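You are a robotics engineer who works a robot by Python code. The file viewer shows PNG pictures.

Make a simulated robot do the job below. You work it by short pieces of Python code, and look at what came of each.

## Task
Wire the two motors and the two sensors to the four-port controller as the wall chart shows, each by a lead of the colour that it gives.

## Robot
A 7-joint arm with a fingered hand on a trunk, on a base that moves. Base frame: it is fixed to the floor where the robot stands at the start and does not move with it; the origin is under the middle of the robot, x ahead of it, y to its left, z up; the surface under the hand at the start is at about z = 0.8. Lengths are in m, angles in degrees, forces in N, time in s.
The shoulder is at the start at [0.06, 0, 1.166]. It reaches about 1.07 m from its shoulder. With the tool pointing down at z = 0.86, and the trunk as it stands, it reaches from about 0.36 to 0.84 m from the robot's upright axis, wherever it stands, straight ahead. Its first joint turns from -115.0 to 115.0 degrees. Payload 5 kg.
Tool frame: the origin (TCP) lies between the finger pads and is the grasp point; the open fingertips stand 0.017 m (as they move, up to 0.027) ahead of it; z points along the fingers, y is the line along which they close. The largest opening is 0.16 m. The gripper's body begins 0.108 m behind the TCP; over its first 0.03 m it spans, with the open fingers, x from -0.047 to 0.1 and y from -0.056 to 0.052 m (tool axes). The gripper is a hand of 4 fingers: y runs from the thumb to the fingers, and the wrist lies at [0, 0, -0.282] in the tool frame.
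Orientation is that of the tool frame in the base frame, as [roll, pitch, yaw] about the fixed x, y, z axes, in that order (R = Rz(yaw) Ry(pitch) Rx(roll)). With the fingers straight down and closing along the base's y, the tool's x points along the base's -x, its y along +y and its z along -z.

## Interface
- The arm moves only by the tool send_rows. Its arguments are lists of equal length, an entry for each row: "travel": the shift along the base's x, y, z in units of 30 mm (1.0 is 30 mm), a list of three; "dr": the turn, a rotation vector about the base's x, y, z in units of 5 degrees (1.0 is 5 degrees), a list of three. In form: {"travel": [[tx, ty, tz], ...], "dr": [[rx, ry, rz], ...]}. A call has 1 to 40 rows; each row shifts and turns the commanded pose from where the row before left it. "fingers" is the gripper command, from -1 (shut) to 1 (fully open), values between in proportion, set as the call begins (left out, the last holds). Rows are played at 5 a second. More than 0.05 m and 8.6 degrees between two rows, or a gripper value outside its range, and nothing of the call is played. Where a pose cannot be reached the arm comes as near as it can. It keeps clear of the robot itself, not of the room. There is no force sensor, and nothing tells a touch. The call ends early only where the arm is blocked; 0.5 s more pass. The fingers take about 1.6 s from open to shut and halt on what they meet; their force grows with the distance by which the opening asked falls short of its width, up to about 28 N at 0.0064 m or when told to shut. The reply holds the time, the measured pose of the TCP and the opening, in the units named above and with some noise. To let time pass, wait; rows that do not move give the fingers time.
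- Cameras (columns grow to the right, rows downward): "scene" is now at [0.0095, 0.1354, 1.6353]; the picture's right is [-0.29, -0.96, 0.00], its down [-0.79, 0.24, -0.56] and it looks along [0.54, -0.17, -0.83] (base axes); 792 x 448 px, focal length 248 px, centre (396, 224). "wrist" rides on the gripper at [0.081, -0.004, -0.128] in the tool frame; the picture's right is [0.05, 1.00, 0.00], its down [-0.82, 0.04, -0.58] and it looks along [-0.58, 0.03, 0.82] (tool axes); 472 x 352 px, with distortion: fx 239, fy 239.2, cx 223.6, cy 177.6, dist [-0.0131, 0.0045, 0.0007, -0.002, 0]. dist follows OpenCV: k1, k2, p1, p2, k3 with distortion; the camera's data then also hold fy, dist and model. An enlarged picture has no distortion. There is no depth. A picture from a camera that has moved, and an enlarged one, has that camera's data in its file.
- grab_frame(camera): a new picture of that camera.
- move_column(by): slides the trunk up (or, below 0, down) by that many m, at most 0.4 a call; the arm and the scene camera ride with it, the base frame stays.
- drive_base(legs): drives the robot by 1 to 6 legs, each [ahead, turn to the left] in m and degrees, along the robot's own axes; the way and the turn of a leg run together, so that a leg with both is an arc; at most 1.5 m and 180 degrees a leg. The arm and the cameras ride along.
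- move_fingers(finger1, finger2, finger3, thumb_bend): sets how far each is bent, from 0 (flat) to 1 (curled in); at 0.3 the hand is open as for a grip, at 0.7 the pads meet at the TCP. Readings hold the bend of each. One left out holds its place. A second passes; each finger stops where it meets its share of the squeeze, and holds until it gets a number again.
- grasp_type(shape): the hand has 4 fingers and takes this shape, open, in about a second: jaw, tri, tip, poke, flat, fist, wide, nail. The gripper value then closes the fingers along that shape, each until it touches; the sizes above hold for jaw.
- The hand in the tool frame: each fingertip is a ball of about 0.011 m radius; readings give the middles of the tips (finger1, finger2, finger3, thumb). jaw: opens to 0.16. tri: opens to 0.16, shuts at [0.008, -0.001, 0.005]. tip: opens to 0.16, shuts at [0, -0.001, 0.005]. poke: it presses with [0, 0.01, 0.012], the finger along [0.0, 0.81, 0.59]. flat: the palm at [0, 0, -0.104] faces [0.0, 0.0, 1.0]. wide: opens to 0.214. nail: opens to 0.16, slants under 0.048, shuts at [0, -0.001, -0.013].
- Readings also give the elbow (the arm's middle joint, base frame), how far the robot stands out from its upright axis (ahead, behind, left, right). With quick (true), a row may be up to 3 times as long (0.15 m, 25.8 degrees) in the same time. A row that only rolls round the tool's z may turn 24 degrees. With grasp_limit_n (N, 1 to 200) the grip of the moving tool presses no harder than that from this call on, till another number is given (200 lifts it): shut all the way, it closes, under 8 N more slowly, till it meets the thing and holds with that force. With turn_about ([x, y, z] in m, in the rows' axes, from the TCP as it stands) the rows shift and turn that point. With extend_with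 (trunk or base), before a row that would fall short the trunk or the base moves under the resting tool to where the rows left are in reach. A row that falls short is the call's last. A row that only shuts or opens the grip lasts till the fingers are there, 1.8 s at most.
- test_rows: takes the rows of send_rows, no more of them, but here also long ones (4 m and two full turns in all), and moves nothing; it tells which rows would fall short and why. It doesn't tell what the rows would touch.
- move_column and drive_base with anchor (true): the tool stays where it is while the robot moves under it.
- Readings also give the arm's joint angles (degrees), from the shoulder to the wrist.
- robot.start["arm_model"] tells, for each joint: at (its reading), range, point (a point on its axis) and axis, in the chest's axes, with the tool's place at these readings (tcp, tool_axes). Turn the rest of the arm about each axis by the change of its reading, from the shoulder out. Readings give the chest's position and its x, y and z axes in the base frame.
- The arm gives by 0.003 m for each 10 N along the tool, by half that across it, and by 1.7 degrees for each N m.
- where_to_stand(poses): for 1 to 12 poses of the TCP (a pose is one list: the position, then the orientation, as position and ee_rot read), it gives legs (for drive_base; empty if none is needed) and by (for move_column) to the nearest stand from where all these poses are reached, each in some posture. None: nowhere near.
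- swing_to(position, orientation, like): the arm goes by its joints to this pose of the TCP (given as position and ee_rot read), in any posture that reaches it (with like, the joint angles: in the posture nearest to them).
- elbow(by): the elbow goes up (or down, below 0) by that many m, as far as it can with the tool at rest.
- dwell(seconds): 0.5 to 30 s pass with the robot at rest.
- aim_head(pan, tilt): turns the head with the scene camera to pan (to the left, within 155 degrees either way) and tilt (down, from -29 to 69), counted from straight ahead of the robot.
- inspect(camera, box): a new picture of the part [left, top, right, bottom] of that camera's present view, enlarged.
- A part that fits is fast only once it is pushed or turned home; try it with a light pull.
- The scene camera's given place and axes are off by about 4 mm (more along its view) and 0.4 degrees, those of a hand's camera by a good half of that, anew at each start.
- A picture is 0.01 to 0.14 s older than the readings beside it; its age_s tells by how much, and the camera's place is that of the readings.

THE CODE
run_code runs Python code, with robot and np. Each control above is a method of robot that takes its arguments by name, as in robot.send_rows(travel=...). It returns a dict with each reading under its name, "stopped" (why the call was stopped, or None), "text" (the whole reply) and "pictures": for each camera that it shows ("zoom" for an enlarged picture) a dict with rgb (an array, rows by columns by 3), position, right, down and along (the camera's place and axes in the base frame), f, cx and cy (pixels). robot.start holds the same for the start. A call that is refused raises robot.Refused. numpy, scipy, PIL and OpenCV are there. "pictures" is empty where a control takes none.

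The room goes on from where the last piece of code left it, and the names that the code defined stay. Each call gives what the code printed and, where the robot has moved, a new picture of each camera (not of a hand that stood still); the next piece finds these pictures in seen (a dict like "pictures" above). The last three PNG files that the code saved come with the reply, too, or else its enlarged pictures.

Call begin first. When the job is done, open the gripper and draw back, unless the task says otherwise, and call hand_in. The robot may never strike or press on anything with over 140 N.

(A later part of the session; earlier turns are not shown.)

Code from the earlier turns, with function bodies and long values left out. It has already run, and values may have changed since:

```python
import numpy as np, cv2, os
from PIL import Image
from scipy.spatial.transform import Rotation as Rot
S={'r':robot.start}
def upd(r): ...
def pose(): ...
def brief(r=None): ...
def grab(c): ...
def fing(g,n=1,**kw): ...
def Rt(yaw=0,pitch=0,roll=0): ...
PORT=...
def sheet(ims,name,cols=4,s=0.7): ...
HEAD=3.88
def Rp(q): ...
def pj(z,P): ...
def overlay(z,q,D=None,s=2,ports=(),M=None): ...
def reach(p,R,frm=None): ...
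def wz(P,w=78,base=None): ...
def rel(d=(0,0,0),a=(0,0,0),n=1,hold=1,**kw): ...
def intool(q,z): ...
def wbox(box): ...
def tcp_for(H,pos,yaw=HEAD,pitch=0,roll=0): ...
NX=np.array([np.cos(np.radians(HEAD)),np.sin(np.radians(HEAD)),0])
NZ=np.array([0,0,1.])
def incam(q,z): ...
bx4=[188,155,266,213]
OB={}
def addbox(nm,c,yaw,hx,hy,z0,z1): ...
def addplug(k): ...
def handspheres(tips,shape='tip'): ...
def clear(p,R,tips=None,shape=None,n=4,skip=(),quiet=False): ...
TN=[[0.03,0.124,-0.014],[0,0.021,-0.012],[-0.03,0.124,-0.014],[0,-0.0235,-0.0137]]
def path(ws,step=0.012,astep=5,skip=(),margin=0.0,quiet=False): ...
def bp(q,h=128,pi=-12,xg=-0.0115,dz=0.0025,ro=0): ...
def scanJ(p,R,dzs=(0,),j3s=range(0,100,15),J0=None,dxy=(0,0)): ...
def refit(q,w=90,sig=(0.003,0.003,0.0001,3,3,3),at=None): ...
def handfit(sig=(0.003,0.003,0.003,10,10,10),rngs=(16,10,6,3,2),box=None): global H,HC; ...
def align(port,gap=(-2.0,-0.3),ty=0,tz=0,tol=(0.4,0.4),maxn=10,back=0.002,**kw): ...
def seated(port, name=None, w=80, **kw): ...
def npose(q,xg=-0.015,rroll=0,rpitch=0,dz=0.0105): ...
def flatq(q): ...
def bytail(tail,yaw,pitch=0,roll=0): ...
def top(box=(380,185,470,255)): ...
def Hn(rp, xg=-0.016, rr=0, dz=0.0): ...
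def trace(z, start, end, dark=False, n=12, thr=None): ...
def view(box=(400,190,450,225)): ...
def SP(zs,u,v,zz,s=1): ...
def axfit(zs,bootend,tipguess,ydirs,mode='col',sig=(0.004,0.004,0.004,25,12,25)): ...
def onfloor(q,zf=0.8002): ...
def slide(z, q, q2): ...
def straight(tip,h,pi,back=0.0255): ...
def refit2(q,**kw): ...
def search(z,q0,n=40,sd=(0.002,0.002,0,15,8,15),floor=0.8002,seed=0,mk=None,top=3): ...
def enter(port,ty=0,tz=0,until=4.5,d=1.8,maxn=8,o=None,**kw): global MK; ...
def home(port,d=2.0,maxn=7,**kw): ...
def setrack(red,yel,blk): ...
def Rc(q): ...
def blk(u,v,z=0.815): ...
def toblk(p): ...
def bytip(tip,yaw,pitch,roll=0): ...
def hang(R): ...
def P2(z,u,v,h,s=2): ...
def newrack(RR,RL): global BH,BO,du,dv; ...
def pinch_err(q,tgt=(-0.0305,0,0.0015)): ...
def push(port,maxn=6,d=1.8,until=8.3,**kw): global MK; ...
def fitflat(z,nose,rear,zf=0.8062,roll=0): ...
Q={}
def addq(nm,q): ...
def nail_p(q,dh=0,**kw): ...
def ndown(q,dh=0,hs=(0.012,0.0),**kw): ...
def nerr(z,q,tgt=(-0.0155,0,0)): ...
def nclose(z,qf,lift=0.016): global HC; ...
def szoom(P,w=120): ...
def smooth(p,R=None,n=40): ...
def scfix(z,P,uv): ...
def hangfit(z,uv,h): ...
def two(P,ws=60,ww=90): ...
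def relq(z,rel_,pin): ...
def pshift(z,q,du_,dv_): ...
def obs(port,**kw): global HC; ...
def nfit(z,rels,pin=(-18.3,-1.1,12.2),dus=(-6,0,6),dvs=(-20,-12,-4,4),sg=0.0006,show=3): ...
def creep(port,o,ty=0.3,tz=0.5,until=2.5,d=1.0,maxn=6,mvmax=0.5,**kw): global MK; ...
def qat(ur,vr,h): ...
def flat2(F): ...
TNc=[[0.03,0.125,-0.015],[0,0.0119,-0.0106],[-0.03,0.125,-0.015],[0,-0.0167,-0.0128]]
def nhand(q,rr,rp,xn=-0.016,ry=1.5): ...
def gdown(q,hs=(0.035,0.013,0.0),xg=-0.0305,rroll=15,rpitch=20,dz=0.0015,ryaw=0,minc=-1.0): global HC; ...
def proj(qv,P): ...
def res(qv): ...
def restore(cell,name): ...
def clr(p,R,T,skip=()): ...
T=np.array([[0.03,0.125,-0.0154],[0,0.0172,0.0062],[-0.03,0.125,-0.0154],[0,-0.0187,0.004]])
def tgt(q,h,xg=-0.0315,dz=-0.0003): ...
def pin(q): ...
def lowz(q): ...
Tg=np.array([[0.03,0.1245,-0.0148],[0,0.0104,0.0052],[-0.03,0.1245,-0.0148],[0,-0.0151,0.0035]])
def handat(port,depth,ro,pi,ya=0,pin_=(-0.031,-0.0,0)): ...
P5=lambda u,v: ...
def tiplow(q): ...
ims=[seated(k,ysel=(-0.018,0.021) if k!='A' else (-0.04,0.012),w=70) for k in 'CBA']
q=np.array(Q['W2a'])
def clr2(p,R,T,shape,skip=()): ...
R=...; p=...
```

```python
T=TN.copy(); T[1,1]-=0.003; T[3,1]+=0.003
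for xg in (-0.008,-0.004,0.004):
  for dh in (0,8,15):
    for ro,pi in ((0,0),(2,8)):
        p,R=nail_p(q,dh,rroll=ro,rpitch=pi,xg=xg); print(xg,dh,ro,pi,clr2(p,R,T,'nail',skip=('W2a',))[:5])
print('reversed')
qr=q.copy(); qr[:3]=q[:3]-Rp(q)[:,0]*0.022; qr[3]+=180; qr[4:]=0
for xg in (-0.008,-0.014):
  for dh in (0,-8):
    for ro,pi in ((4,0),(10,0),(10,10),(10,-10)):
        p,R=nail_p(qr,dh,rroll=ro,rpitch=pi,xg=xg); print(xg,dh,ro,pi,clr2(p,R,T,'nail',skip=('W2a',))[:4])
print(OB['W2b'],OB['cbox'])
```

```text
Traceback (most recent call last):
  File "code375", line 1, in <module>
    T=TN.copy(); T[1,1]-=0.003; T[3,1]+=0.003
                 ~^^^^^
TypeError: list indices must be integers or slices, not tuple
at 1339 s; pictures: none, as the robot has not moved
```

```python
T=np.array(TN); T[1,1]-=0.003; T[3,1]+=0.003
for xg in (-0.008,-0.004,0.004):
  for dh in (0,8,15):
    for ro,pi in ((0,0),(2,8)):
        p,R=nail_p(q,dh,rroll=ro,rpitch=pi,xg=xg); print(xg,dh,ro,pi,clr2(p,R,T,'nail',skip=('W2a',))[:5])
print('reversed')
qr=q.copy(); qr[:3]=q[:3]-Rp(q)[:,0]*0.022; qr[3]+=180; qr[4:]=0
for xg in (-0.008,-0.014):
  for dh in (0,-8):
    for ro,pi in ((4,0),(10,0),(10,10),(10,-10)):
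        p,R=nail_p(qr,dh,rroll=ro,rpitch=pi,xg=xg); print(xg,dh,ro,pi,clr2(p,R,T,'nail',skip=('W2a',))[:4])
print(OB['W2b'],OB['cbox'])
```

```text
-0.008 0 0 0 [(-4.2, 'W2b', 'thumb0'), (3.3, 'table', 'f2nail'), (15.2, 'yel2', 'f1_0'), (15.4, 'cbox', 'thumbdrum2'), (46.2, 'wall', 'f1_0')]
-0.008 0 2 8 [(-5.7, 'W2b', 'thumb0'), (3.1, 'table', 'thumbnail'), (8.4, 'cbox', 'thumbdrum2'), (13.8, 'yel2', 'f1_0'), (39.3, 'blue', 'f1_1')]
-0.008 8 0 0 [(-3.8, 'W2b', 'thumb0'), (3.3, 'table', 'f2nail'), (3.3, 'yel2', 'f1_0'), (25.2, 'cbox', 'thumbdrum2'), (32.1, 'blue', 'f1_1')]
-0.008 8 2 8 [(-5.3, 'W2b', 'thumb0'), (3.0, 'yel2', 'f1_0'), (3.1, 'table', 'thumbnail'), (19.2, 'cbox', 'thumbdrum2'), (26.3, 'blue', 'f1_drum1')]
-0.008 15 0 0 [(-3.1, 'W2b', 'thumb0'), (3.3, 'table', 'f2nail'), (5.8, 'yel2', 'f1_0'), (18.4, 'blue', 'f1_0'), (30.5, 'cbox', 'thumbdrum1')]
-0.008 15 2 8 [(-4.7, 'W2b', 'thumb0'), (3.1, 'table', 'thumbnail'), (6.3, 'yel2', 'f1_0'), (13.1, 'blue', 'f1_drum1'), (26.8, 'cbox', 'thumbdrum2')]
-0.004 0 0 0 [(-3.9, 'W2b', 'thumb0'), (3.3, 'table', 'f2nail'), (19.1, 'cbox', 'thumbdrum2'), (19.1, 'yel2', 'f1_0'), (46.6, 'wall', 'f1_0')]
-0.004 0 2 8 [(-5.3, 'W2b', 'thumb0'), (3.1, 'table', 'thumbnail'), (12.4, 'cbox', 'thumbdrum2'), (17.7, 'yel2', 'f1_0'), (43.3, 'blue', 'f1_1')]
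-0.004 8 0 0 [(-3.2, 'W2b', 'thumb0'), (3.3, 'table', 'f2nail'), (6.0, 'yel2', 'f1_0'), (29.1, 'cbox', 'thumbdrum2'), (36.1, 'blue', 'f1_1')]
-0.004 8 2 8 [(-4.8, 'W2b', 'thumb0'), (3.1, 'table', 'thumbnail'), (5.4, 'yel2', 'f1_0'), (23.1, 'cbox', 'thumbdrum2'), (30.2, 'blue', 'f1_drum1')]
-0.004 15 0 0 [(-1.8, 'W2b', 'thumb0'), (3.3, 'table', 'f2nail'), (6.4, 'yel2', 'f1_0'), (22.3, 'blue', 'f1_0'), (34.4, 'cbox', 'thumbdrum1')]
-0.004 15 2 8 [(-4.0, 'W2b', 'thumb0'), (3.1, 'table', 'thumbnail'), (6.9, 'yel2', 'f1_0'), (17.0, 'blue', 'f1_drum1'), (30.7, 'cbox', 'thumbdrum2')]
0.004 0 0 0 [(-2.2, 'W2b', 'thumb0'), (3.2, 'table', 'f2nail'), (26.8, 'cbox', 'thumbdrum2'), (26.9, 'yel2', 'f1_0'), (47.5, 'wall', 'f1_0')]
0.004 0 2 8 [(-4.2, 'W2b', 'thumb0'), (3.1, 'table', 'thumbnail'), (20.4, 'cbox', 'thumbdrum2'), (25.5, 'yel2', 'f1_0'), (47.7, 'wall', 'f1_0')]
0.004 8 0 0 [(0.4, 'W2b', 'thumb0'), (3.2, 'table', 'f2nail'), (12.5, 'yel2', 'f1_0'), (37.1, 'cbox', 'thumbdrum2'), (44.1, 'blue', 'f1_1')]
0.004 8 2 8 [(-1.9, 'W2b', 'thumb0'), (3.1, 'table', 'thumbnail'), (11.6, 'yel2', 'f1_0'), (31.1, 'cbox', 'thumbdrum2'), (38.1, 'blue', 'f1_drum1')]
0.004 15 0 0 [(3.1, 'W2b', 'thumb0'), (3.2, 'table', 'f2nail'), (8.1, 'yel2', 'f1_0'), (29.9, 'blue', 'f1_0'), (35.1, 'conv', 'thumbdrum2')]
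0.004 15 2 8 [(0.7, 'W2b', 'thumb0'), (3.1, 'table', 'thumbnail'), (8.4, 'yel2', 'f1_0'), (24.9, 'blue', 'f1_drum1'), (38.3, 'cbox', 'thumbdrum2')]
reversed
-0.008 0 4 0 [(-23.1, 'cbox', 'f3_0'), (-3.4, 'W2b', 'f2_0'), (2.4, 'table', 'thumbnail'), (49.7, 'conv', 'f1_drum2')]
-0.008 0 10 0 [(-15.2, 'cbox', 'f3_0'), (-0.8, 'W2b', 'f2_0'), (0.5, 'table', 'thumbnail'), (49.6, 'conv', 'f1_drum1')]
-0.008 0 10 10 [(-10.2, 'cbox', 'f3_0'), (-0.6, 'W2b', 'f2_0'), (0.5, 'table', 'thumbnail'), (39.8, 'conv', 'f1_drum2')]
-0.008 0 10 -10 [(-20.5, 'cbox', 'f3_0'), (-1.5, 'W2b', 'f2_0'), (0.5, 'table', 'thumbnail'), (46.8, 'yel2', 'thumbdrum2')]
-0.008 -8 4 0 [(-27.9, 'cbox', 'f3_0'), (-3.6, 'W2b', 'f2_0'), (2.4, 'table', 'thumbnail'), (59.6, 'conv', 'f1_drum2')]
-0.008 -8 10 0 [(-15.2, 'cbox', 'f3_0'), (-1.3, 'W2b', 'f2_0'), (0.5, 'table', 'thumbnail'), (60.5, 'conv', 'f1_drum2')]
-0.008 -8 10 10 [(-10.2, 'cbox', 'f3_0'), (-1.2, 'W2b', 'f2_0'), (0.5, 'table', 'thumbnail'), (48.8, 'conv', 'f1_drum2')]
-0.008 -8 10 -10 [(-20.5, 'cbox', 'f3_0'), (-2.0, 'W2b', 'f2_0'), (0.5, 'table', 'thumbnail'), (53.5, 'yel2', 'thumbdrum2')]
-0.014 0 4 0 [(-17.1, 'cbox', 'f3_0'), (-2.1, 'W2b', 'f2_0'), (2.4, 'table', 'thumbnail'), (43.7, 'conv', 'f1_drum1')]
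-0.014 0 10 0 [(-15.2, 'cbox', 'f3_0'), (0.5, 'table', 'thumbnail'), (0.6, 'W2b', 'f2_0'), (43.7, 'conv', 'f1_drum1')]
-0.014 0 10 10 [(-10.2, 'cbox', 'f3_0'), (0.5, 'table', 'thumbnail'), (1.0, 'W2b', 'f2_0'), (34.6, 'conv', 'f1_drum2')]
-0.014 0 10 -10 [(-18.7, 'cbox', 'f3_0'), (-0.2, 'W2b', 'f2_0'), (0.5, 'table', 'thumbnail'), (48.8, 'conv', 'f1_0')]
-0.014 -8 4 0 [(-27.9, 'cbox', 'f3_0'), (-2.8, 'W2b', 'f2_0'), (2.4, 'table', 'thumbnail'), (54.0, 'conv', 'f1_drum2')]
-0.014 -8 10 0 [(-15.2, 'cbox', 'f3_0'), (-0.1, 'W2b', 'f2_0'), (0.5, 'table', 'thumbnail'), (55.2, 'conv', 'f1_drum2')]
-0.014 -8 10 10 [(-10.2, 'cbox', 'f3_0'), (0.2, 'W2b', 'f2_0'), (0.5, 'table', 'thumbnail'), (43.4, 'conv', 'f1_drum2')]
-0.014 -8 10 -10 [(-20.5, 'cbox', 'f3_0'), (-0.7, 'W2b', 'f2_0'), (0.5, 'table', 'thumbnail'), (57.9, 'yel2', 'thumbdrum2')]
(array([0.4869, 0.3453, 0.8064]), array([[-0.5885,  0.8085,  0.    ],
       [-0.8085, -0.5885, -0.    ],
       [-0.    ,  0.    ,  1.    ]]), array([0.0155, 0.0065, 0.0064])) (array([0.418, 0.452, 0.822]), array([[ 0.9976, -0.0698,  0.    ],
       [ 0.0698,  0.9976,  0.    ],
       [ 0.    ,  0.    ,  1.    ]]), array([0.055, 0.085, 0.022]))
at 1339 s; pictures: none, as the robot has not moved
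```

```python
qG=np.r_[PORT['GATE']+NX*0.0005,HEAD,0,0]
for xg in (-0.0155,-0.018):
  for ro in (6,9,12):
    for pi in (20,25,30):
        p,R=nail_p(qG,0,rroll=ro,rpitch=pi,xg=xg); print(xg,ro,pi,clr2(p,R,np.array(TNc),'nail')[:4])
addplug('GATE')
for ro in (6,12,18):
    for pi in (20,28):
        print('D',ro,pi,clr2(*handat('D',9.3,ro,pi,pin_=(-0.029,0,0)),Tg,'tip')[:5])
del OB['plugGATE'],OB['bootGATE']
for P_,h in [((0.55,0.27),-90),((0.545,0.28),-85),((0.555,0.25),-90),((0.55,0.26),-80)]:
    qq=np.r_[P_,0.8062,h,0,0]
    for ro,pi in ((9,25),(9,30)):
        p,R=nail_p(qq,0,rroll=ro,rpitch=pi); print(P_,h,ro,pi,clr2(p,R,np.array(TN),'nail',skip=('W2a',))[:5])
```

```text
-0.0155 6 20 [(-8.3, 'ctrl', 'f3_0'), (6.0, 'bootB', 'f1_0'), (7.0, 'GATE', 'thumb0'), (8.7, 'plugLOAD', 'thumb1')]
-0.0155 6 25 [(-6.3, 'ctrl', 'f3_0'), (3.8, 'bootB', 'f1_0'), (7.9, 'GATE', 'thumb0'), (8.5, 'plugLOAD', 'thumb1')]
-0.0155 6 30 [(-4.6, 'ctrl', 'f3_0'), (1.6, 'bootB', 'f1_0'), (8.5, 'plugLOAD', 'thumb1'), (8.8, 'GATE', 'thumb0')]
-0.0155 9 20 [(-1.9, 'ctrl', 'f3_0'), (6.0, 'plugLOAD', 'thumb1'), (7.1, 'GATE', 'thumb0'), (9.3, 'LOAD', 'thumbdrum1')]
-0.0155 9 25 [(0.0, 'ctrl', 'f3_0'), (6.0, 'plugLOAD', 'thumb1'), (8.0, 'GATE', 'thumb0'), (9.2, 'bootB', 'f1_0')]
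-0.0155 9 30 [(1.7, 'ctrl', 'f3_0'), (6.1, 'plugLOAD', 'thumb1'), (6.6, 'bootB', 'f1_0'), (8.9, 'GATE', 'f2_0')]
-0.0155 12 20 [(3.5, 'plugLOAD', 'thumb1'), (4.3, 'ctrl', 'f3_0'), (7.2, 'GATE', 'thumb0'), (9.0, 'LOAD', 'thumbdrum1')]
-0.0155 12 25 [(3.6, 'plugLOAD', 'thumb1'), (6.2, 'ctrl', 'f3_0'), (8.1, 'GATE', 'thumb0'), (8.3, 'bootLOAD', 'thumb1')]
-0.0155 12 30 [(4.0, 'plugLOAD', 'thumb1'), (7.5, 'bootLOAD', 'thumb1'), (7.9, 'ctrl', 'f3_0'), (8.9, 'GATE', 'f2_0')]
-0.018 6 20 [(-8.3, 'ctrl', 'f3_0'), (7.5, 'bootB', 'f1_0'), (9.1, 'plugLOAD', 'thumb1'), (9.4, 'GATE', 'thumb0')]
-0.018 6 25 [(-6.3, 'ctrl', 'f3_0'), (5.5, 'bootB', 'f1_0'), (9.2, 'plugLOAD', 'thumb1'), (10.4, 'GATE', 'thumb0')]
-0.018 6 30 [(-4.6, 'ctrl', 'f3_0'), (3.6, 'bootB', 'f1_0'), (9.4, 'plugLOAD', 'thumb1'), (11.3, 'GATE', 'thumb0')]
-0.018 9 20 [(-1.9, 'ctrl', 'f3_0'), (6.5, 'plugLOAD', 'thumb1'), (9.5, 'GATE', 'thumb0'), (11.6, 'LOAD', 'thumbdrum1')]
-0.018 9 25 [(0.0, 'ctrl', 'f3_0'), (6.8, 'plugLOAD', 'thumb1'), (10.5, 'GATE', 'thumb0'), (10.5, 'bootB', 'f1_0')]
-0.018 9 30 [(1.7, 'ctrl', 'f3_0'), (7.2, 'plugLOAD', 'thumb1'), (8.1, 'bootB', 'f1_0'), (10.5, 'bootLOAD', 'thumb1')]
-0.018 12 20 [(4.0, 'plugLOAD', 'thumb1'), (4.3, 'ctrl', 'f3_0'), (9.1, 'bootLOAD', 'thumb1'), (9.6, 'GATE', 'thumb0')]
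-0.018 12 25 [(4.5, 'plugLOAD', 'thumb1'), (6.2, 'ctrl', 'f3_0'), (8.3, 'bootLOAD', 'thumb1'), (10.5, 'GATE', 'thumb0')]
-0.018 12 30 [(5.2, 'plugLOAD', 'thumb1'), (7.5, 'bootLOAD', 'thumb1'), (7.9, 'ctrl', 'f3_0'), (11.4, 'GATE', 'f2_0')]
D 6 20 [(-2.8, 'bootC', 'f2_0'), (-2.6, 'plugC', 'f2_0'), (2.4, 'LIFTlab', 'f3_0'), (10.4, 'ctrl', 'f3_0'), (12.4, 'plugB', 'f2_drum1')]
D 6 28 [(-3.2, 'bootC', 'f2_0'), (-2.1, 'plugC', 'f2_0'), (6.4, 'LIFTlab', 'f3_0'), (13.1, 'plugB', 'f2_drum1'), (13.4, 'ctrl', 'f3_0')]
D 12 20 [(-2.1, 'plugC', 'f2_0'), (-0.8, 'bootC', 'f2_0'), (12.9, 'LIFTlab', 'f3_0'), (14.9, 'ctrl', 'f3_0'), (15.8, 'plugB', 'f2_0')]
D 12 28 [(-1.6, 'plugC', 'f2_0'), (-1.0, 'bootC', 'f2_0'), (16.2, 'plugB', 'f2_0'), (16.4, 'bootB', 'f2_drum1'), (16.6, 'ctrl', 'thumb0')]
D 18 20 [(-1.2, 'plugC', 'f2_0'), (1.1, 'bootC', 'f2_0'), (11.3, 'bootGATE', 'thumb1'), (14.8, 'plugGATE', 'thumb1'), (16.3, 'table', 'thumbnail')]
D 18 28 [(-1.1, 'plugC', 'f2_0'), (0.9, 'bootC', 'f2_0'), (11.6, 'bootGATE', 'thumb1'), (16.6, 'ctrl', 'thumb0'), (16.9, 'table', 'thumbnail')]
(0.55, 0.27) -90 9 25 [(-2.0, 'table', 'thumbdrum1'), (18.0, 'W2b', 'thumb1'), (18.4, 'wall', 'f1_0'), (21.9, 'conv', 'thumbdrum1'), (39.1, 'yel2', 'f1_drum2')]
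(0.55, 0.27) -90 9 30 [(-3.2, 'table', 'thumbdrum1'), (14.8, 'W2b', 'thumb1'), (18.0, 'wall', 'f1_0'), (23.0, 'conv', 'thumbdrum1'), (33.4, 'yel2', 'f1_drum2')]
(0.545, 0.28) -85 9 25 [(-2.0, 'table', 'thumbdrum1'), (14.4, 'W2b', 'thumb1'), (23.8, 'yel2', 'f1_drum1'), (24.7, 'conv', 'thumbdrum1'), (26.7, 'wall', 'f1_0')]
(0.545, 0.28) -85 9 30 [(-3.2, 'table', 'thumbdrum1'), (11.7, 'W2b', 'thumb1'), (22.0, 'yel2', 'f1_drum1'), (25.9, 'conv', 'thumbdrum1'), (26.2, 'wall', 'f1_0')]
(0.555, 0.25) -90 9 25 [(-2.0, 'table', 'thumbdrum1'), (9.9, 'conv', 'thumbdrum2'), (14.8, 'wall', 'f1_0'), (34.9, 'W2b', 'thumbdrum2'), (47.7, 'cbox', 'palm')]
(0.555, 0.25) -90 9 30 [(-3.2, 'table', 'thumbdrum1'), (11.0, 'conv', 'thumbdrum1'), (14.4, 'wall', 'f1_0'), (30.9, 'W2b', 'thumb1'), (39.1, 'cbox', 'palm')]
(0.55, 0.26) -80 9 25 [(-2.0, 'table', 'thumbdrum1'), (4.1, 'conv', 'thumbdrum1'), (26.1, 'wall', 'f3_0'), (34.9, 'cbox', 'cam'), (35.2, 'yel2', 'f1_drum1')]
(0.55, 0.26) -80 9 30 [(-3.2, 'table', 'thumbdrum1'), (5.1, 'conv', 'thumbdrum1'), (26.3, 'cbox', 'cam'), (26.6, 'wall', 'f3_0'), (33.3, 'yel2', 'f1_drum1')]
at 1339 s; pictures: none, as the robot has not moved
```

```python
upd(robot.grasp_type(shape='nail')); fing(-0.72,1,grasp_limit_n=5)
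q=np.array(Q['W2a']); q[4:]=0
KW=dict(xg=-0.010,rroll=-0.5,rpitch=3,dz=0.0137)
pg,Rg=nail_p(q,0,**KW); print(pg,hang(Rg)); clear(pg,Rg,skip=('W2a',),n=5)
ws=[(np.array([0.53,0.05,0.99]),Rt(-45,5,0)),(pg+[0,0,0.12],Rg)]
for p,R in ws: print(reach(p,R))
path(ws,step=0.025,astep=5); rel(); brief()
```

```text
g -0.72 w 0.0224 bend [0.03, 0.7, 0.06, 0.55] tips [[0.0297, 0.1219, -0.0128], [-0.0007, 0.0206, -0.0123], [-0.0301, 0.1188, -0.0096], [-0.0004, -0.0237, -0.0137]]
[0.5173 0.3367 0.8079] [-92.6   3.   -0.5]
[(-2.9, 'W2b', 'thumb0'), (6.0, 'table', 'f3_0'), (11.8, 'cbox', 'thumbdrum2'), (13.5, 'yel2', 'f1_0'), (42.0, 'blue', 'f1_1')]
every row is in reach
fingertips at the last pose, as now bent (base frame): [[0.596, 0.159, 1.0], [0.545, 0.066, 1.002], [0.636, 0.114, 1.002], [0.513, 0.035, 1.004]]
every row is in reach
fingertips at the last pose, as now bent (base frame): [[0.641, 0.363, 0.937], [0.539, 0.338, 0.939], [0.635, 0.303, 0.936], [0.494, 0.341, 0.941]]
t 1348.2 pos [0.5164, 0.3365, 0.926] rot [-179.3, 3.5, 87.0] w 0.0223 stop None J [-11.4, 45.2, 51.5, 73.7, -64.8, 96.2, 35.2] elbow [0.3124, 0.0177, 1.2646]
t 1348.6 pos [0.5165, 0.3361, 0.9262] rot [-179.3, 3.3, 87.1] w 0.0223 stop None J [-11.2, 45.1, 51.6, 73.9, -64.7, 95.9, 35.2] elbow [0.315, 0.0196, 1.2652]
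at 1349 s; pictures: scene, wrist
```

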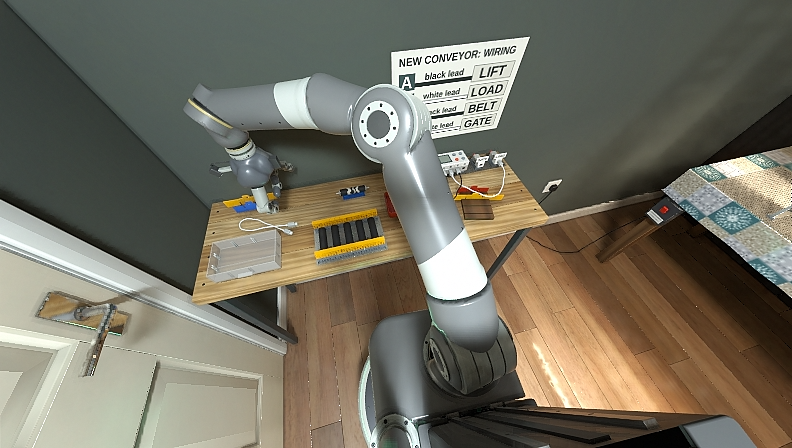

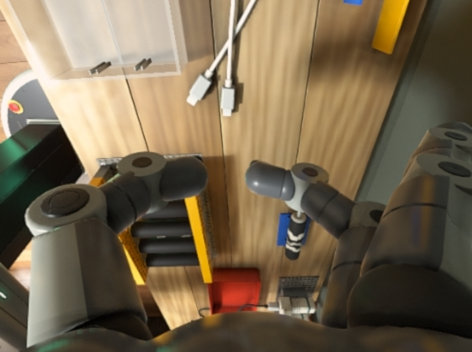

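```python
z,q=refit(q,sig=(0.004,0.004,0.0001,3,0.5,0.5),w=70); ims=[overlay(z,q,s=1)]
zb,qb=refit(np.array(Q['W2b0']),sig=(0.004,0.004,0.0001,3,0.5,0.5),w=70); ims.append(overlay(zb,qb,s=1))
zy=wz([0.65,0.39,0.81],90); im=zy['rgb'].copy()
c_,Rb,hh=OB['yel2']; cs=np.array([c_+Rb@(hh*[a,b,c2]) for a in(-1,1) for b in(-1,1) for c2 in (-1,1)])
for u in pj(zy,cs): cv2.circle(im,(int(u[0]),int(u[1])),3,(255,0,0),-1)
ims.append(im); sheet(ims,'a.png',3,1.3); print(OB['yel2'])
```

```text
score 0.91 [  0.5191   0.3272   0.8062 -92.6173   0.3432  -0.1278]
score 0.81 [   0.4853    0.3395    0.8063 -125.6294   -0.3329   -1.1479]
(array([0.642 , 0.4725, 0.824 ]), array([[-0.1135, -0.9935,  0.    ],
       [ 0.9935, -0.1135,  0.    ],
       [ 0.    ,  0.    ,  1.    ]]), array([0.0881, 0.0015, 0.024 ]))
at 1349 s; pictures: a.png
```

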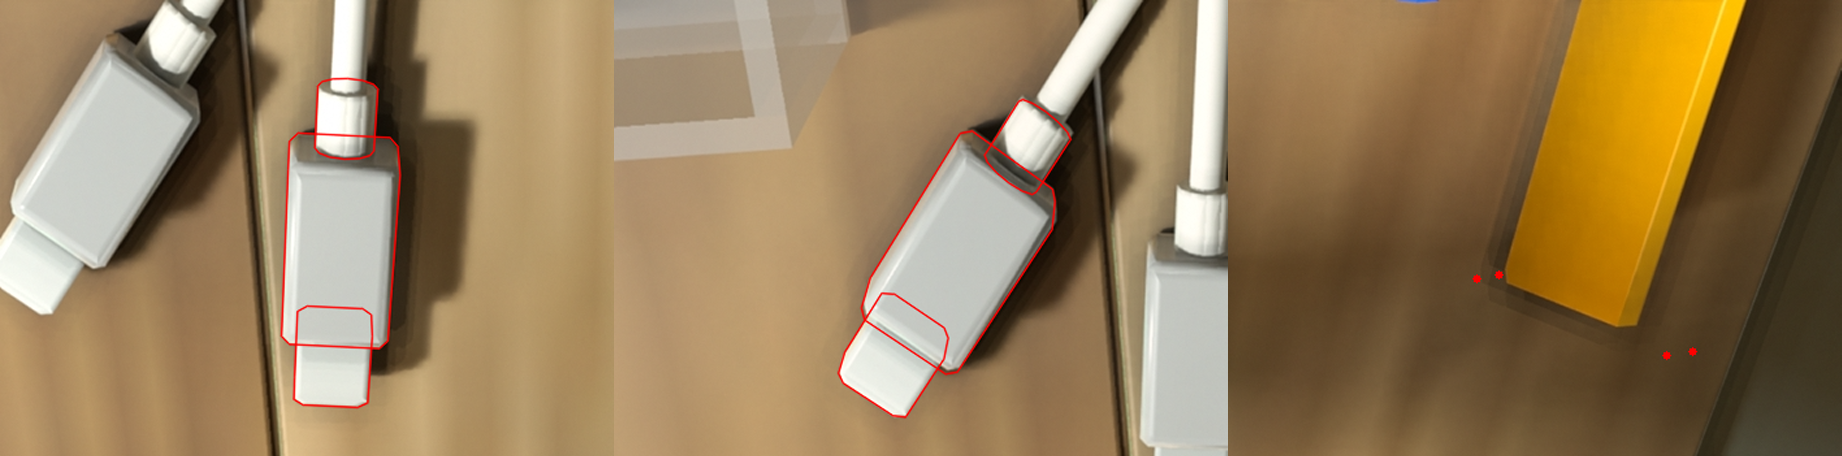

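```python
addq('W2a',q); addq('W2b',qb); OB['yel2']=(OB['yel2'][0]+[0.002,0,0],)+OB['yel2'][1:]
del OB['W2a']
for h in (0.06,0.03,0.012):
    q[4:]=0; pg,Rg=nail_p(q,0,**KW); c_=clear(pg+[0,0,h],Rg)
    if c_<0: break
    p0,R0=pose(); rel(pg+[0,0,h]-p0,Rot.from_matrix(Rg@R0.T).as_rotvec(degrees=True),n=4)
    z,q=refit(q,sig=(0.003,0.003,0.0001,3,0.5,0.5),w=90)
print(S['r']['fingertips']); brief(); Image.fromarray(overlay(z,q,s=2)).save('a.png')
```

```text
[(25.8, 'yel2', 'f1_0'), (35.0, 'cbox', 'thumbdrum1'), (45.9, 'wall', 'f1_0'), (54.3, 'W2b', 'thumbnail')]
score 0.91 [  0.5184   0.3263   0.8062 -92.7259   0.1216  -0.0134]
[(14.0, 'yel2', 'f1_0'), (17.6, 'cbox', 'thumbdrum1'), (24.5, 'W2b', 'thumbnail'), (34.7, 'table', 'f1_0')]
score 0.88 [  0.5167   0.3277   0.8061 -92.6536   0.4675  -0.0793]
[(6.4, 'W2b', 'thumbnail'), (13.4, 'yel2', 'f1_0'), (14.8, 'cbox', 'thumbdrum1'), (16.6, 'table', 'f1_0')]
score 0.91 [  0.5176   0.3273   0.8061 -92.622    0.2903  -0.0671]
[[0.03, 0.1211, -0.0114], [-0.0007, 0.0206, -0.0123], [-0.0301, 0.125, -0.015], [-0.0004, -0.0237, -0.0137]]
t 1352.1 pos [0.5175, 0.3366, 0.8202] rot [-179.7, 3.2, 87.6] w 0.0223 stop None J [-11.1, 51.7, 49.7, 80.3, -65.3, 82.5, 44.4] elbow [0.3434, 0.0264, 1.231]
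at 1352 s; pictures: scene, wrist, a.png
```

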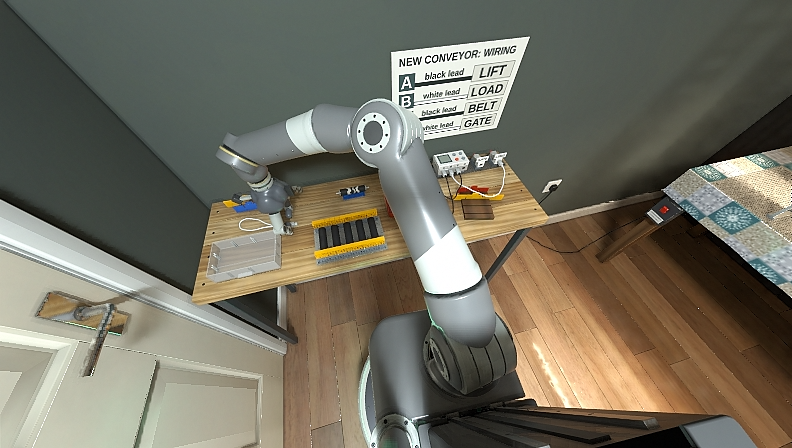

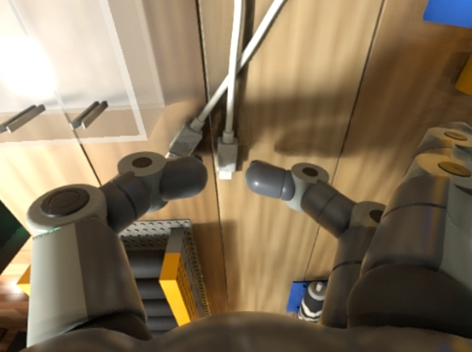

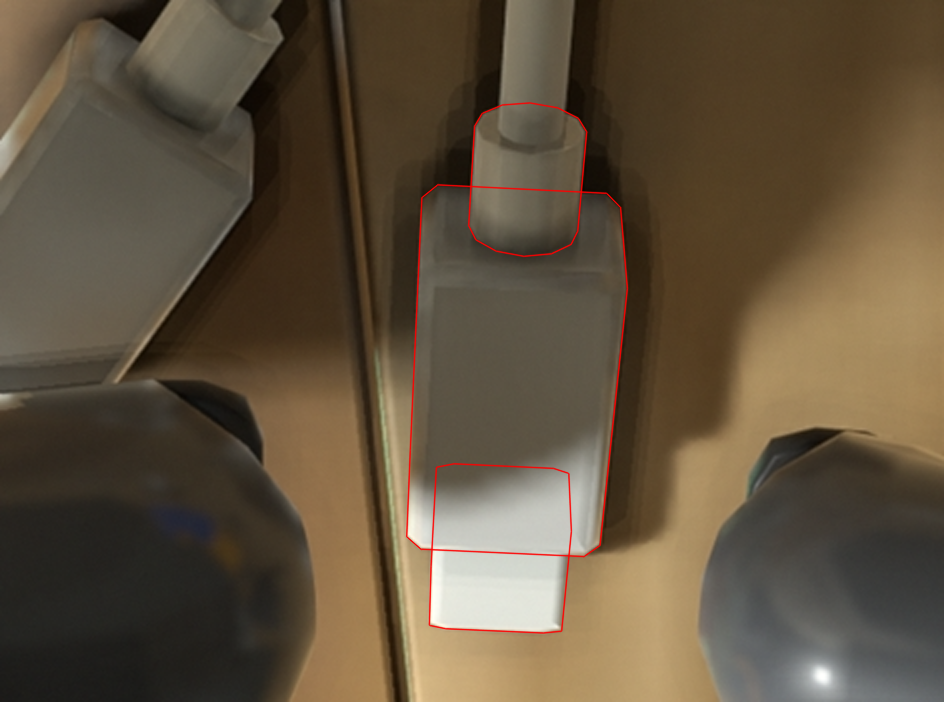

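```python
ims=[]
for h in (0.004,-0.001):
    q[4:]=0; pg,Rg=nail_p(q,0,**KW); pg=pg+[0.001,0,h]; clear(pg,Rg); rel(pg-pose()[0],n=3)
    z,q=refit(q,sig=(0.003,0.003,0.0001,3,0.5,0.5),w=90); d,qf=nerr(z,q,tgt=(-0.010,0,0.002)); ims.append(overlay(z,qf,s=1)); brief()
print(S['r']['fingertips']); sheet(ims,'a.png',2,1.8)
```

```text
[(1.2, 'W2b', 'thumb0'), (8.6, 'table', 'f1_0'), (12.8, 'cbox', 'thumbdrum2'), (12.8, 'yel2', 'f1_0')]
score 0.85 [  0.5166   0.3266   0.806  -92.6358   0.5018  -0.154 ]
nail line in plug [-13.    3.4   8.3] plug z 0.8055
t 1353.0 pos [0.5211, 0.3389, 0.813] rot [-179.7, 3.2, 87.6] w 0.0223 stop None J [-11.4, 52.5, 49.3, 79.8, -65.5, 82.0, 44.5] elbow [0.3416, 0.0267, 1.2228]
[(-3.9, 'W2b', 'thumb0'), (3.4, 'table', 'f1_0'), (11.7, 'cbox', 'thumbdrum2'), (13.9, 'yel2', 'f1_0')]
score 0.83 [  0.5172   0.3253   0.8061 -92.3324   0.7217  -0.1444]
nail line in plug [-9.2  0.3  2.9] plug z 0.8068
t 1354.1 pos [0.5183, 0.3349, 0.8091] rot [-179.6, 3.0, 87.5] w 0.0223 stop None J [-10.3, 52.7, 50.5, 81.0, -66.4, 81.7, 45.5] elbow [0.3442, 0.0204, 1.2225]
[[0.03, 0.1211, -0.0114], [-0.0007, 0.0206, -0.0123], [-0.0301, 0.125, -0.015], [-0.0006, -0.023, -0.0152]]
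at 1354 s; pictures: scene, wrist, a.png
```

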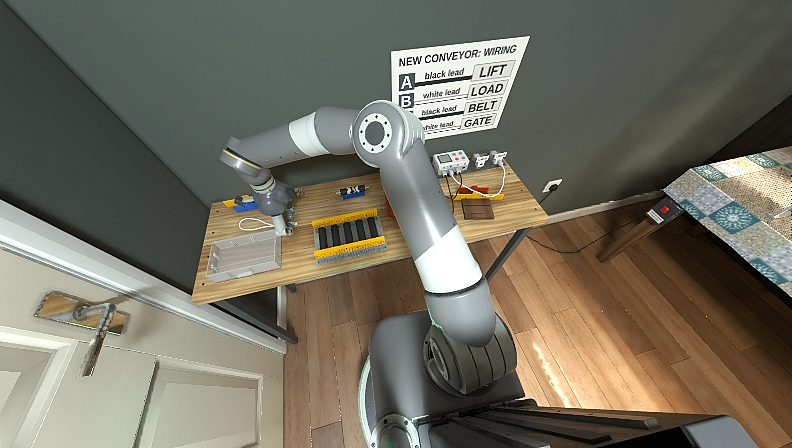

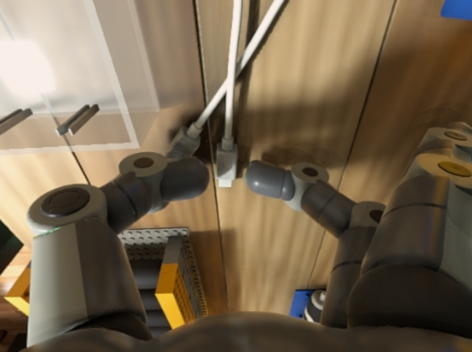

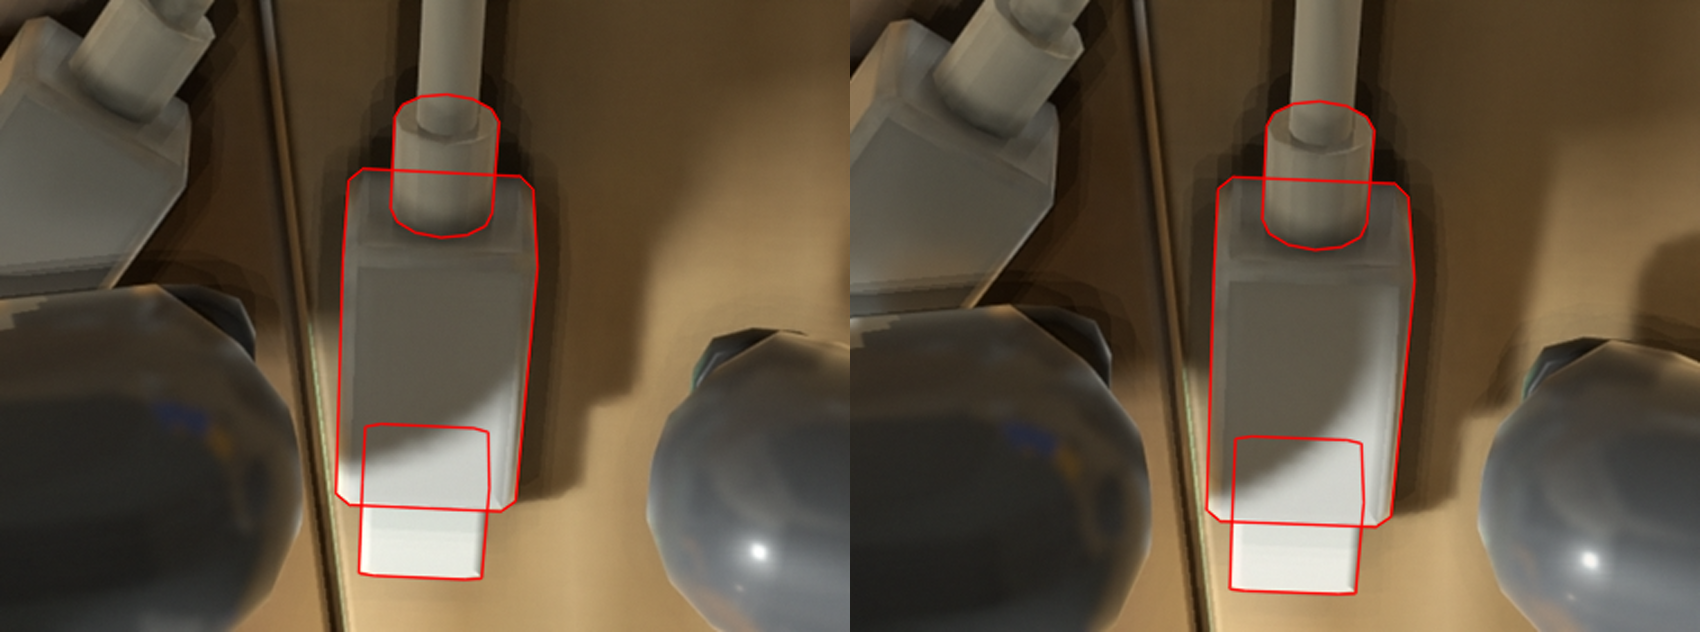

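```python
HC=incam(qf,z); ims=[]
fing(-1,3,grasp_limit_n=5); ims.append(wbox(bx4)['rgb']); rel([0,0,0.016],n=3)
z,q=handfit(box=bx4); ims.append(overlay(z,q,s=1)); print(S['r']['fingertips']); nerr(z,q)
sheet(ims,'a.png',2,1.8)
```

```text
g -1 w 0.0047 bend [0.16, 0.74, 0.18, 0.59] tips [[0.0306, 0.1079, -0.0023], [0.0006, 0.0121, -0.0114], [-0.0299, 0.1053, -0.0014], [0.0003, -0.0171, -0.0133]]
score 0.41 q [  0.5178   0.3299   0.8239 -90.1344  -0.6671  15.9589] rel [-16.2  -2.3   2.4] pinch in plug [-5.8  1.  11.2] dep 156.8
[[0.0304, 0.1014, 0.0018], [0.0006, 0.0121, -0.0114], [-0.0293, 0.1009, 0.0025], [-0.0003, -0.0165, -0.0129]]
nail line in plug [-4.6 -1.5 -0.4] plug z 0.8245
at 1357 s; pictures: scene, wrist, a.png
```

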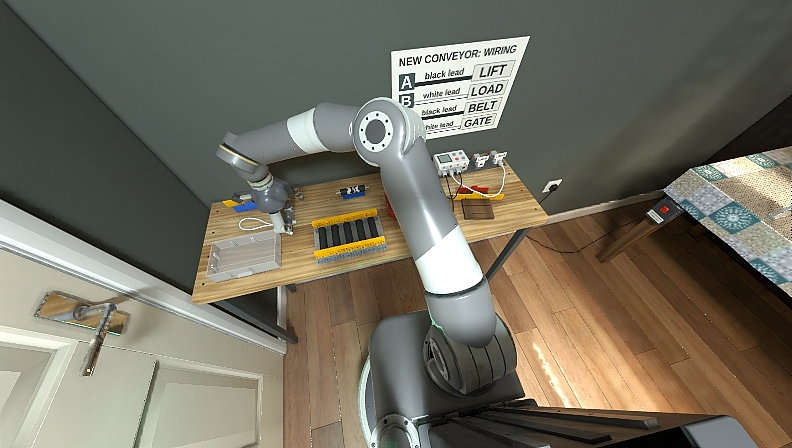

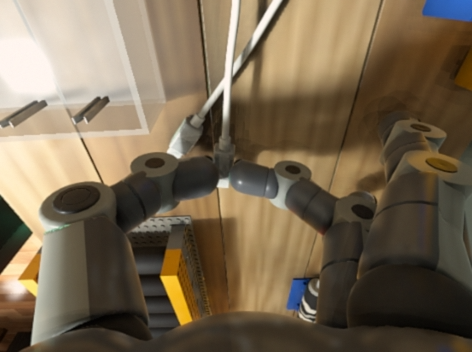

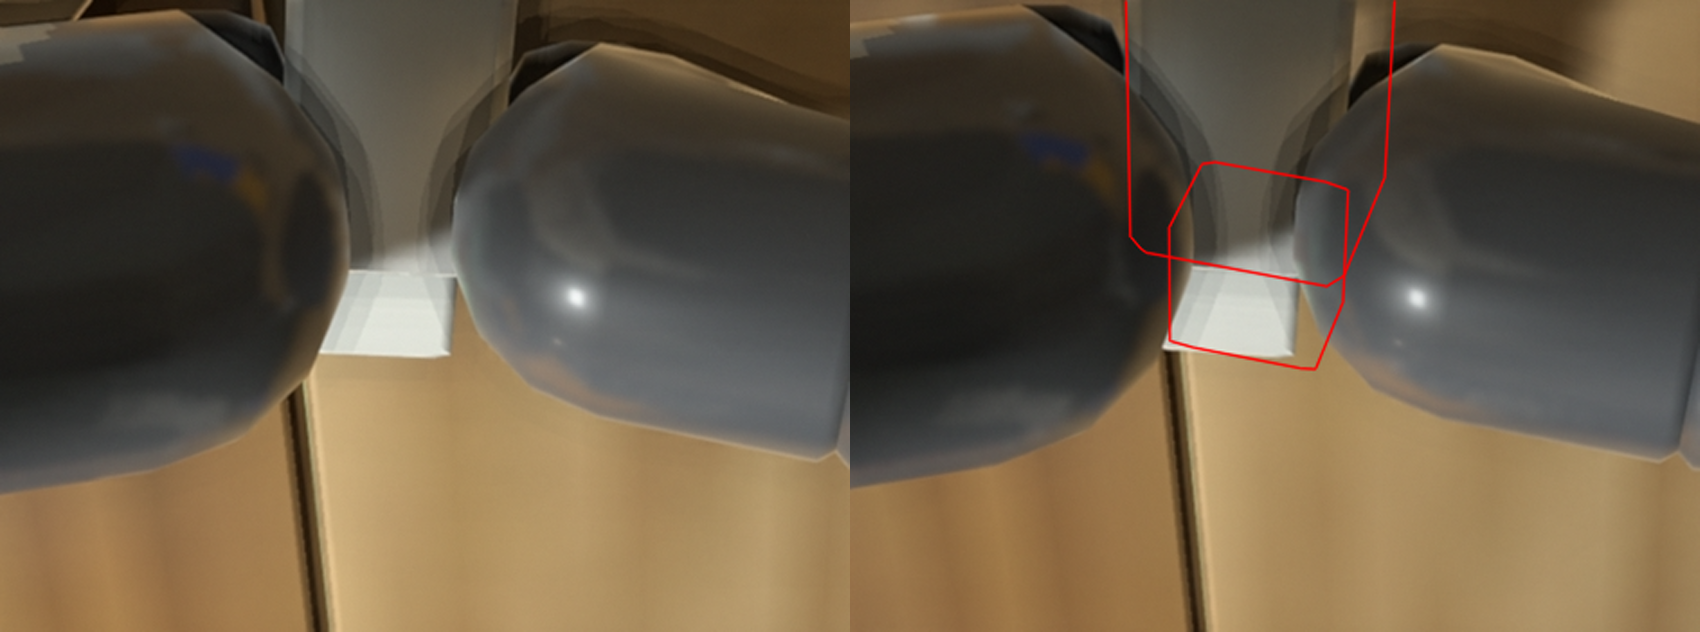

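```python
fing(-1,2,grasp_limit_n=10)
for i in range(2): upd(robot.move_fingers(finger1=0,finger3=0))
print(S['r']['fingertips'])
bxn=[186,132,268,193]
z=wbox(bxn); q=nfit(z,[(0,0,3),(0,0,-3),(0,0,8)],pin=(-9.5,-1.1,14.5),dus=(-6,0,6),dvs=(-16,-8,0,8,16),sg=0.001); HC=incam(q,z); H=intool(q,z); nerr(z,q)
Image.fromarray(overlay(z,q,s=2)).save('a.png')
```

```text
g -1 w 0.0028 bend [0.25, 0.74, 0.26, 0.59] tips [[0.0303, 0.0966, 0.0035], [0.0006, 0.0121, -0.0114], [-0.0304, 0.0957, 0.0041], [-0.0003, -0.0165, -0.0129]]
[[0.0306, 0.1241, -0.0145], [0.0006, 0.0121, -0.0114], [-0.0302, 0.1241, -0.0152], [-0.0003, -0.0165, -0.0129]]
0.9 [-3.6 -0.2  3.7] [-9.8  0.2 15.7] 0.163
0.9 [-3.6 -0.2  3.7] [-9.8  0.2 15.7] 0.163
0.9 [-3.6 -0.2  3.7] [-9.8  0.2 15.7] 0.163
nail line in plug [-8.9  0.3  4.4] plug z 0.8186
at 1360 s; pictures: scene, wrist, a.png
```

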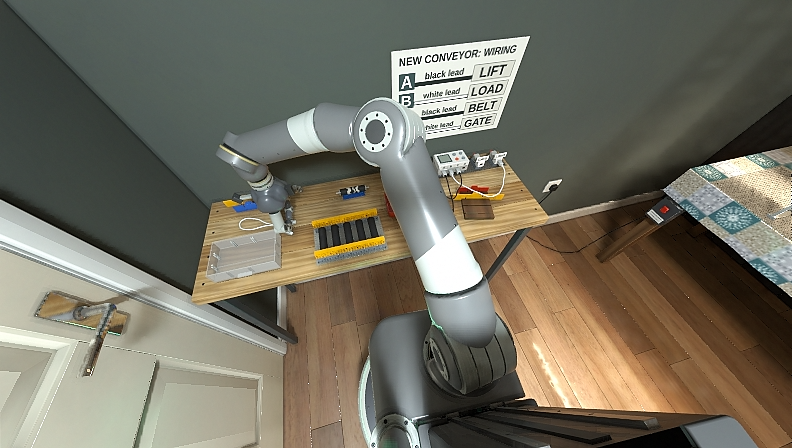

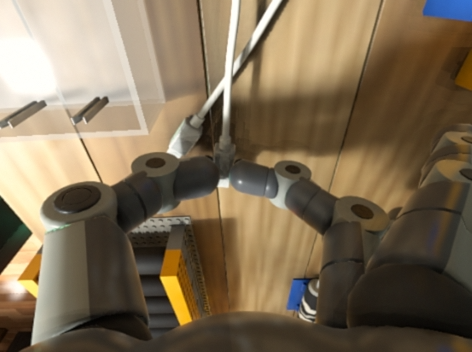

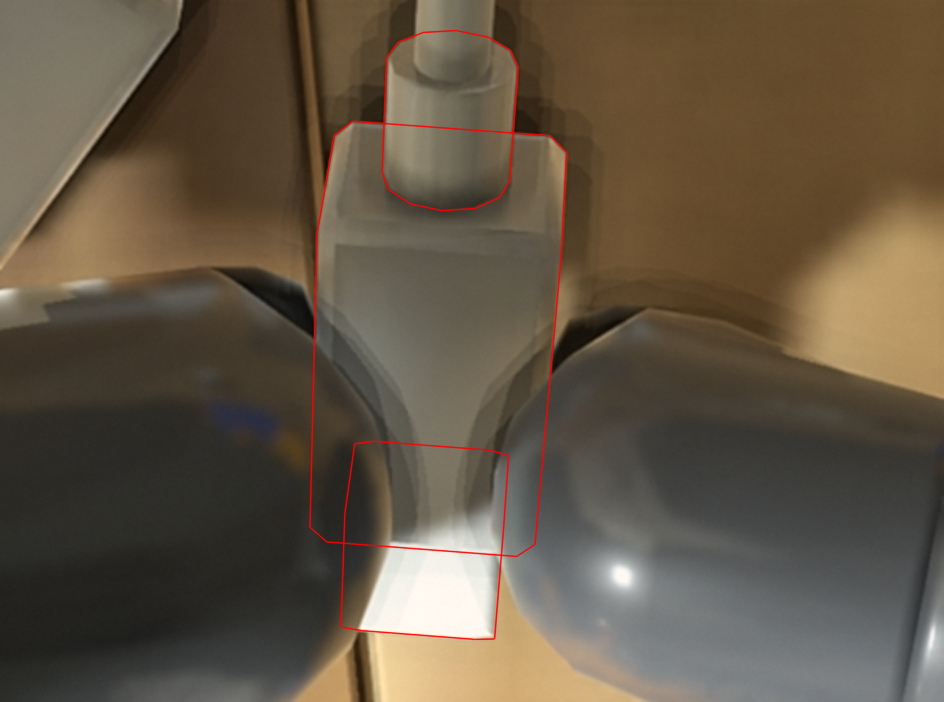

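```python
p,R=tcp_for(H,[0.548,0.272,0.818],yaw=-90,pitch=0,roll=5); print(hang(R)); clear(p,R,skip=('W2b',),n=5)
path([(p,R)],step=0.006,astep=3,skip=('W2b',)); rel()
z,q=handfit(box=bxn,sig=(0.001,0.001,0.001,3,3,3),rngs=(6,3,2,2))
Image.fromarray(szoom([0.53,0.36,0.8],110)['rgb']).save('a.png')
```

```text
[-90.3   3.7   1.4]
[(12.1, 'conv', 'thumbdrum2'), (18.7, 'table', 'thumbnail'), (19.7, 'wall', 'f1_0'), (60.6, 'yel2', 'f1_drum1'), (72.4, 'roller', 'f3_0')]
t 1362.7 pos [0.547, 0.2791, 0.8217] rot [178.8, 3.6, 89.6] w 0.1302 stop None J [-4.7, 49.3, 49.7, 84.2, -65.5, 80.1, 39.5] elbow [0.3407, -0.0109, 1.2422]
score 0.9 q [  0.5456   0.2722   0.82   -90.1283   0.0959   4.661 ] rel [-3.5 -0.2  3.7] pinch in plug [-8.   1.2 13.5] dep 162.8
at 1363 s; pictures: scene, wrist, a.png
```

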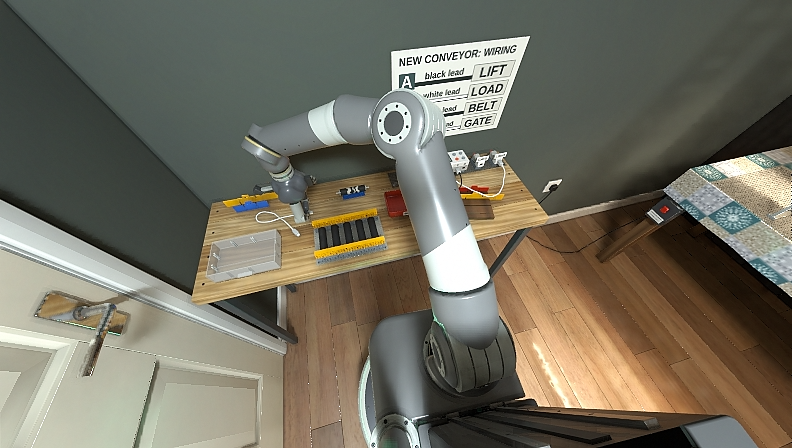

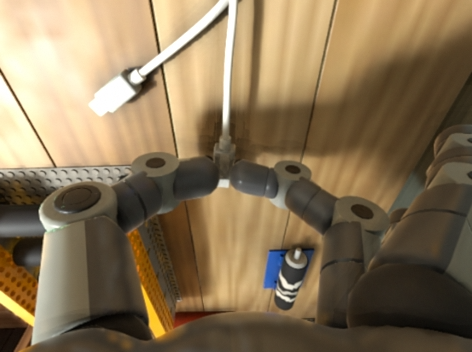

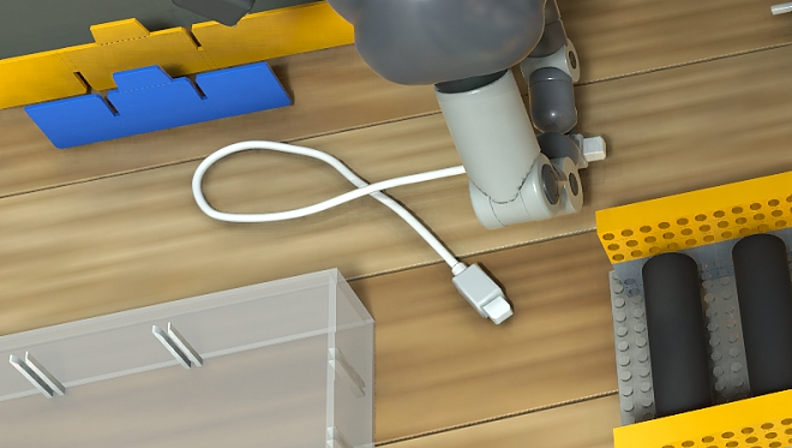

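```python
zb,qb=refit(np.r_[P2(wz([0.48,0.315,0.806],120),0,0,0.806)*0+[0.472,0.312,0.8062],-135,0,0],w=120) if False else (None,None)
base=grab('wrist'); zb=wz([0.48,0.315,0.806],120,base); Image.fromarray(zb['rgb']).save('b.png'); S['zb']=zb
p,R=tcp_for(H,[0.547,0.272,0.8072],yaw=-90,pitch=0,roll=4); clear(p,R,skip=('W2b',))
p0,R0=pose(); rel(p-p0,Rot.from_matrix(R@R0.T).as_rotvec(degrees=True),n=4)
fing(-0.72,2,grasp_limit_n=5); rel([0,0,0.02],n=3)
z,q=refit(np.r_[0.547,0.272,0.8062,-90,0,0],sig=(0.003,0.003,0.0001,3,0.5,0.5),w=90); Image.fromarray(overlay(z,q,s=1)).save('a.png')
```

```text
[(6.0, 'table', 'thumbnail'), (8.2, 'conv', 'thumbdrum2'), (18.5, 'wall', 'f1_0'), (62.1, 'yel2', 'f1_1')]
g -0.72 w 0.0223 bend [0.03, 0.7, 0.03, 0.55] tips [[0.0297, 0.1227, -0.0134], [0.0004, 0.0218, -0.0126], [-0.0304, 0.1216, -0.0123], [-0.0002, -0.025, -0.0134]]
score 0.79 [  0.5477   0.2716   0.8063 -89.5104  -0.2051  -0.1307]
at 1367 s; pictures: scene, wrist, b.png, a.png
```

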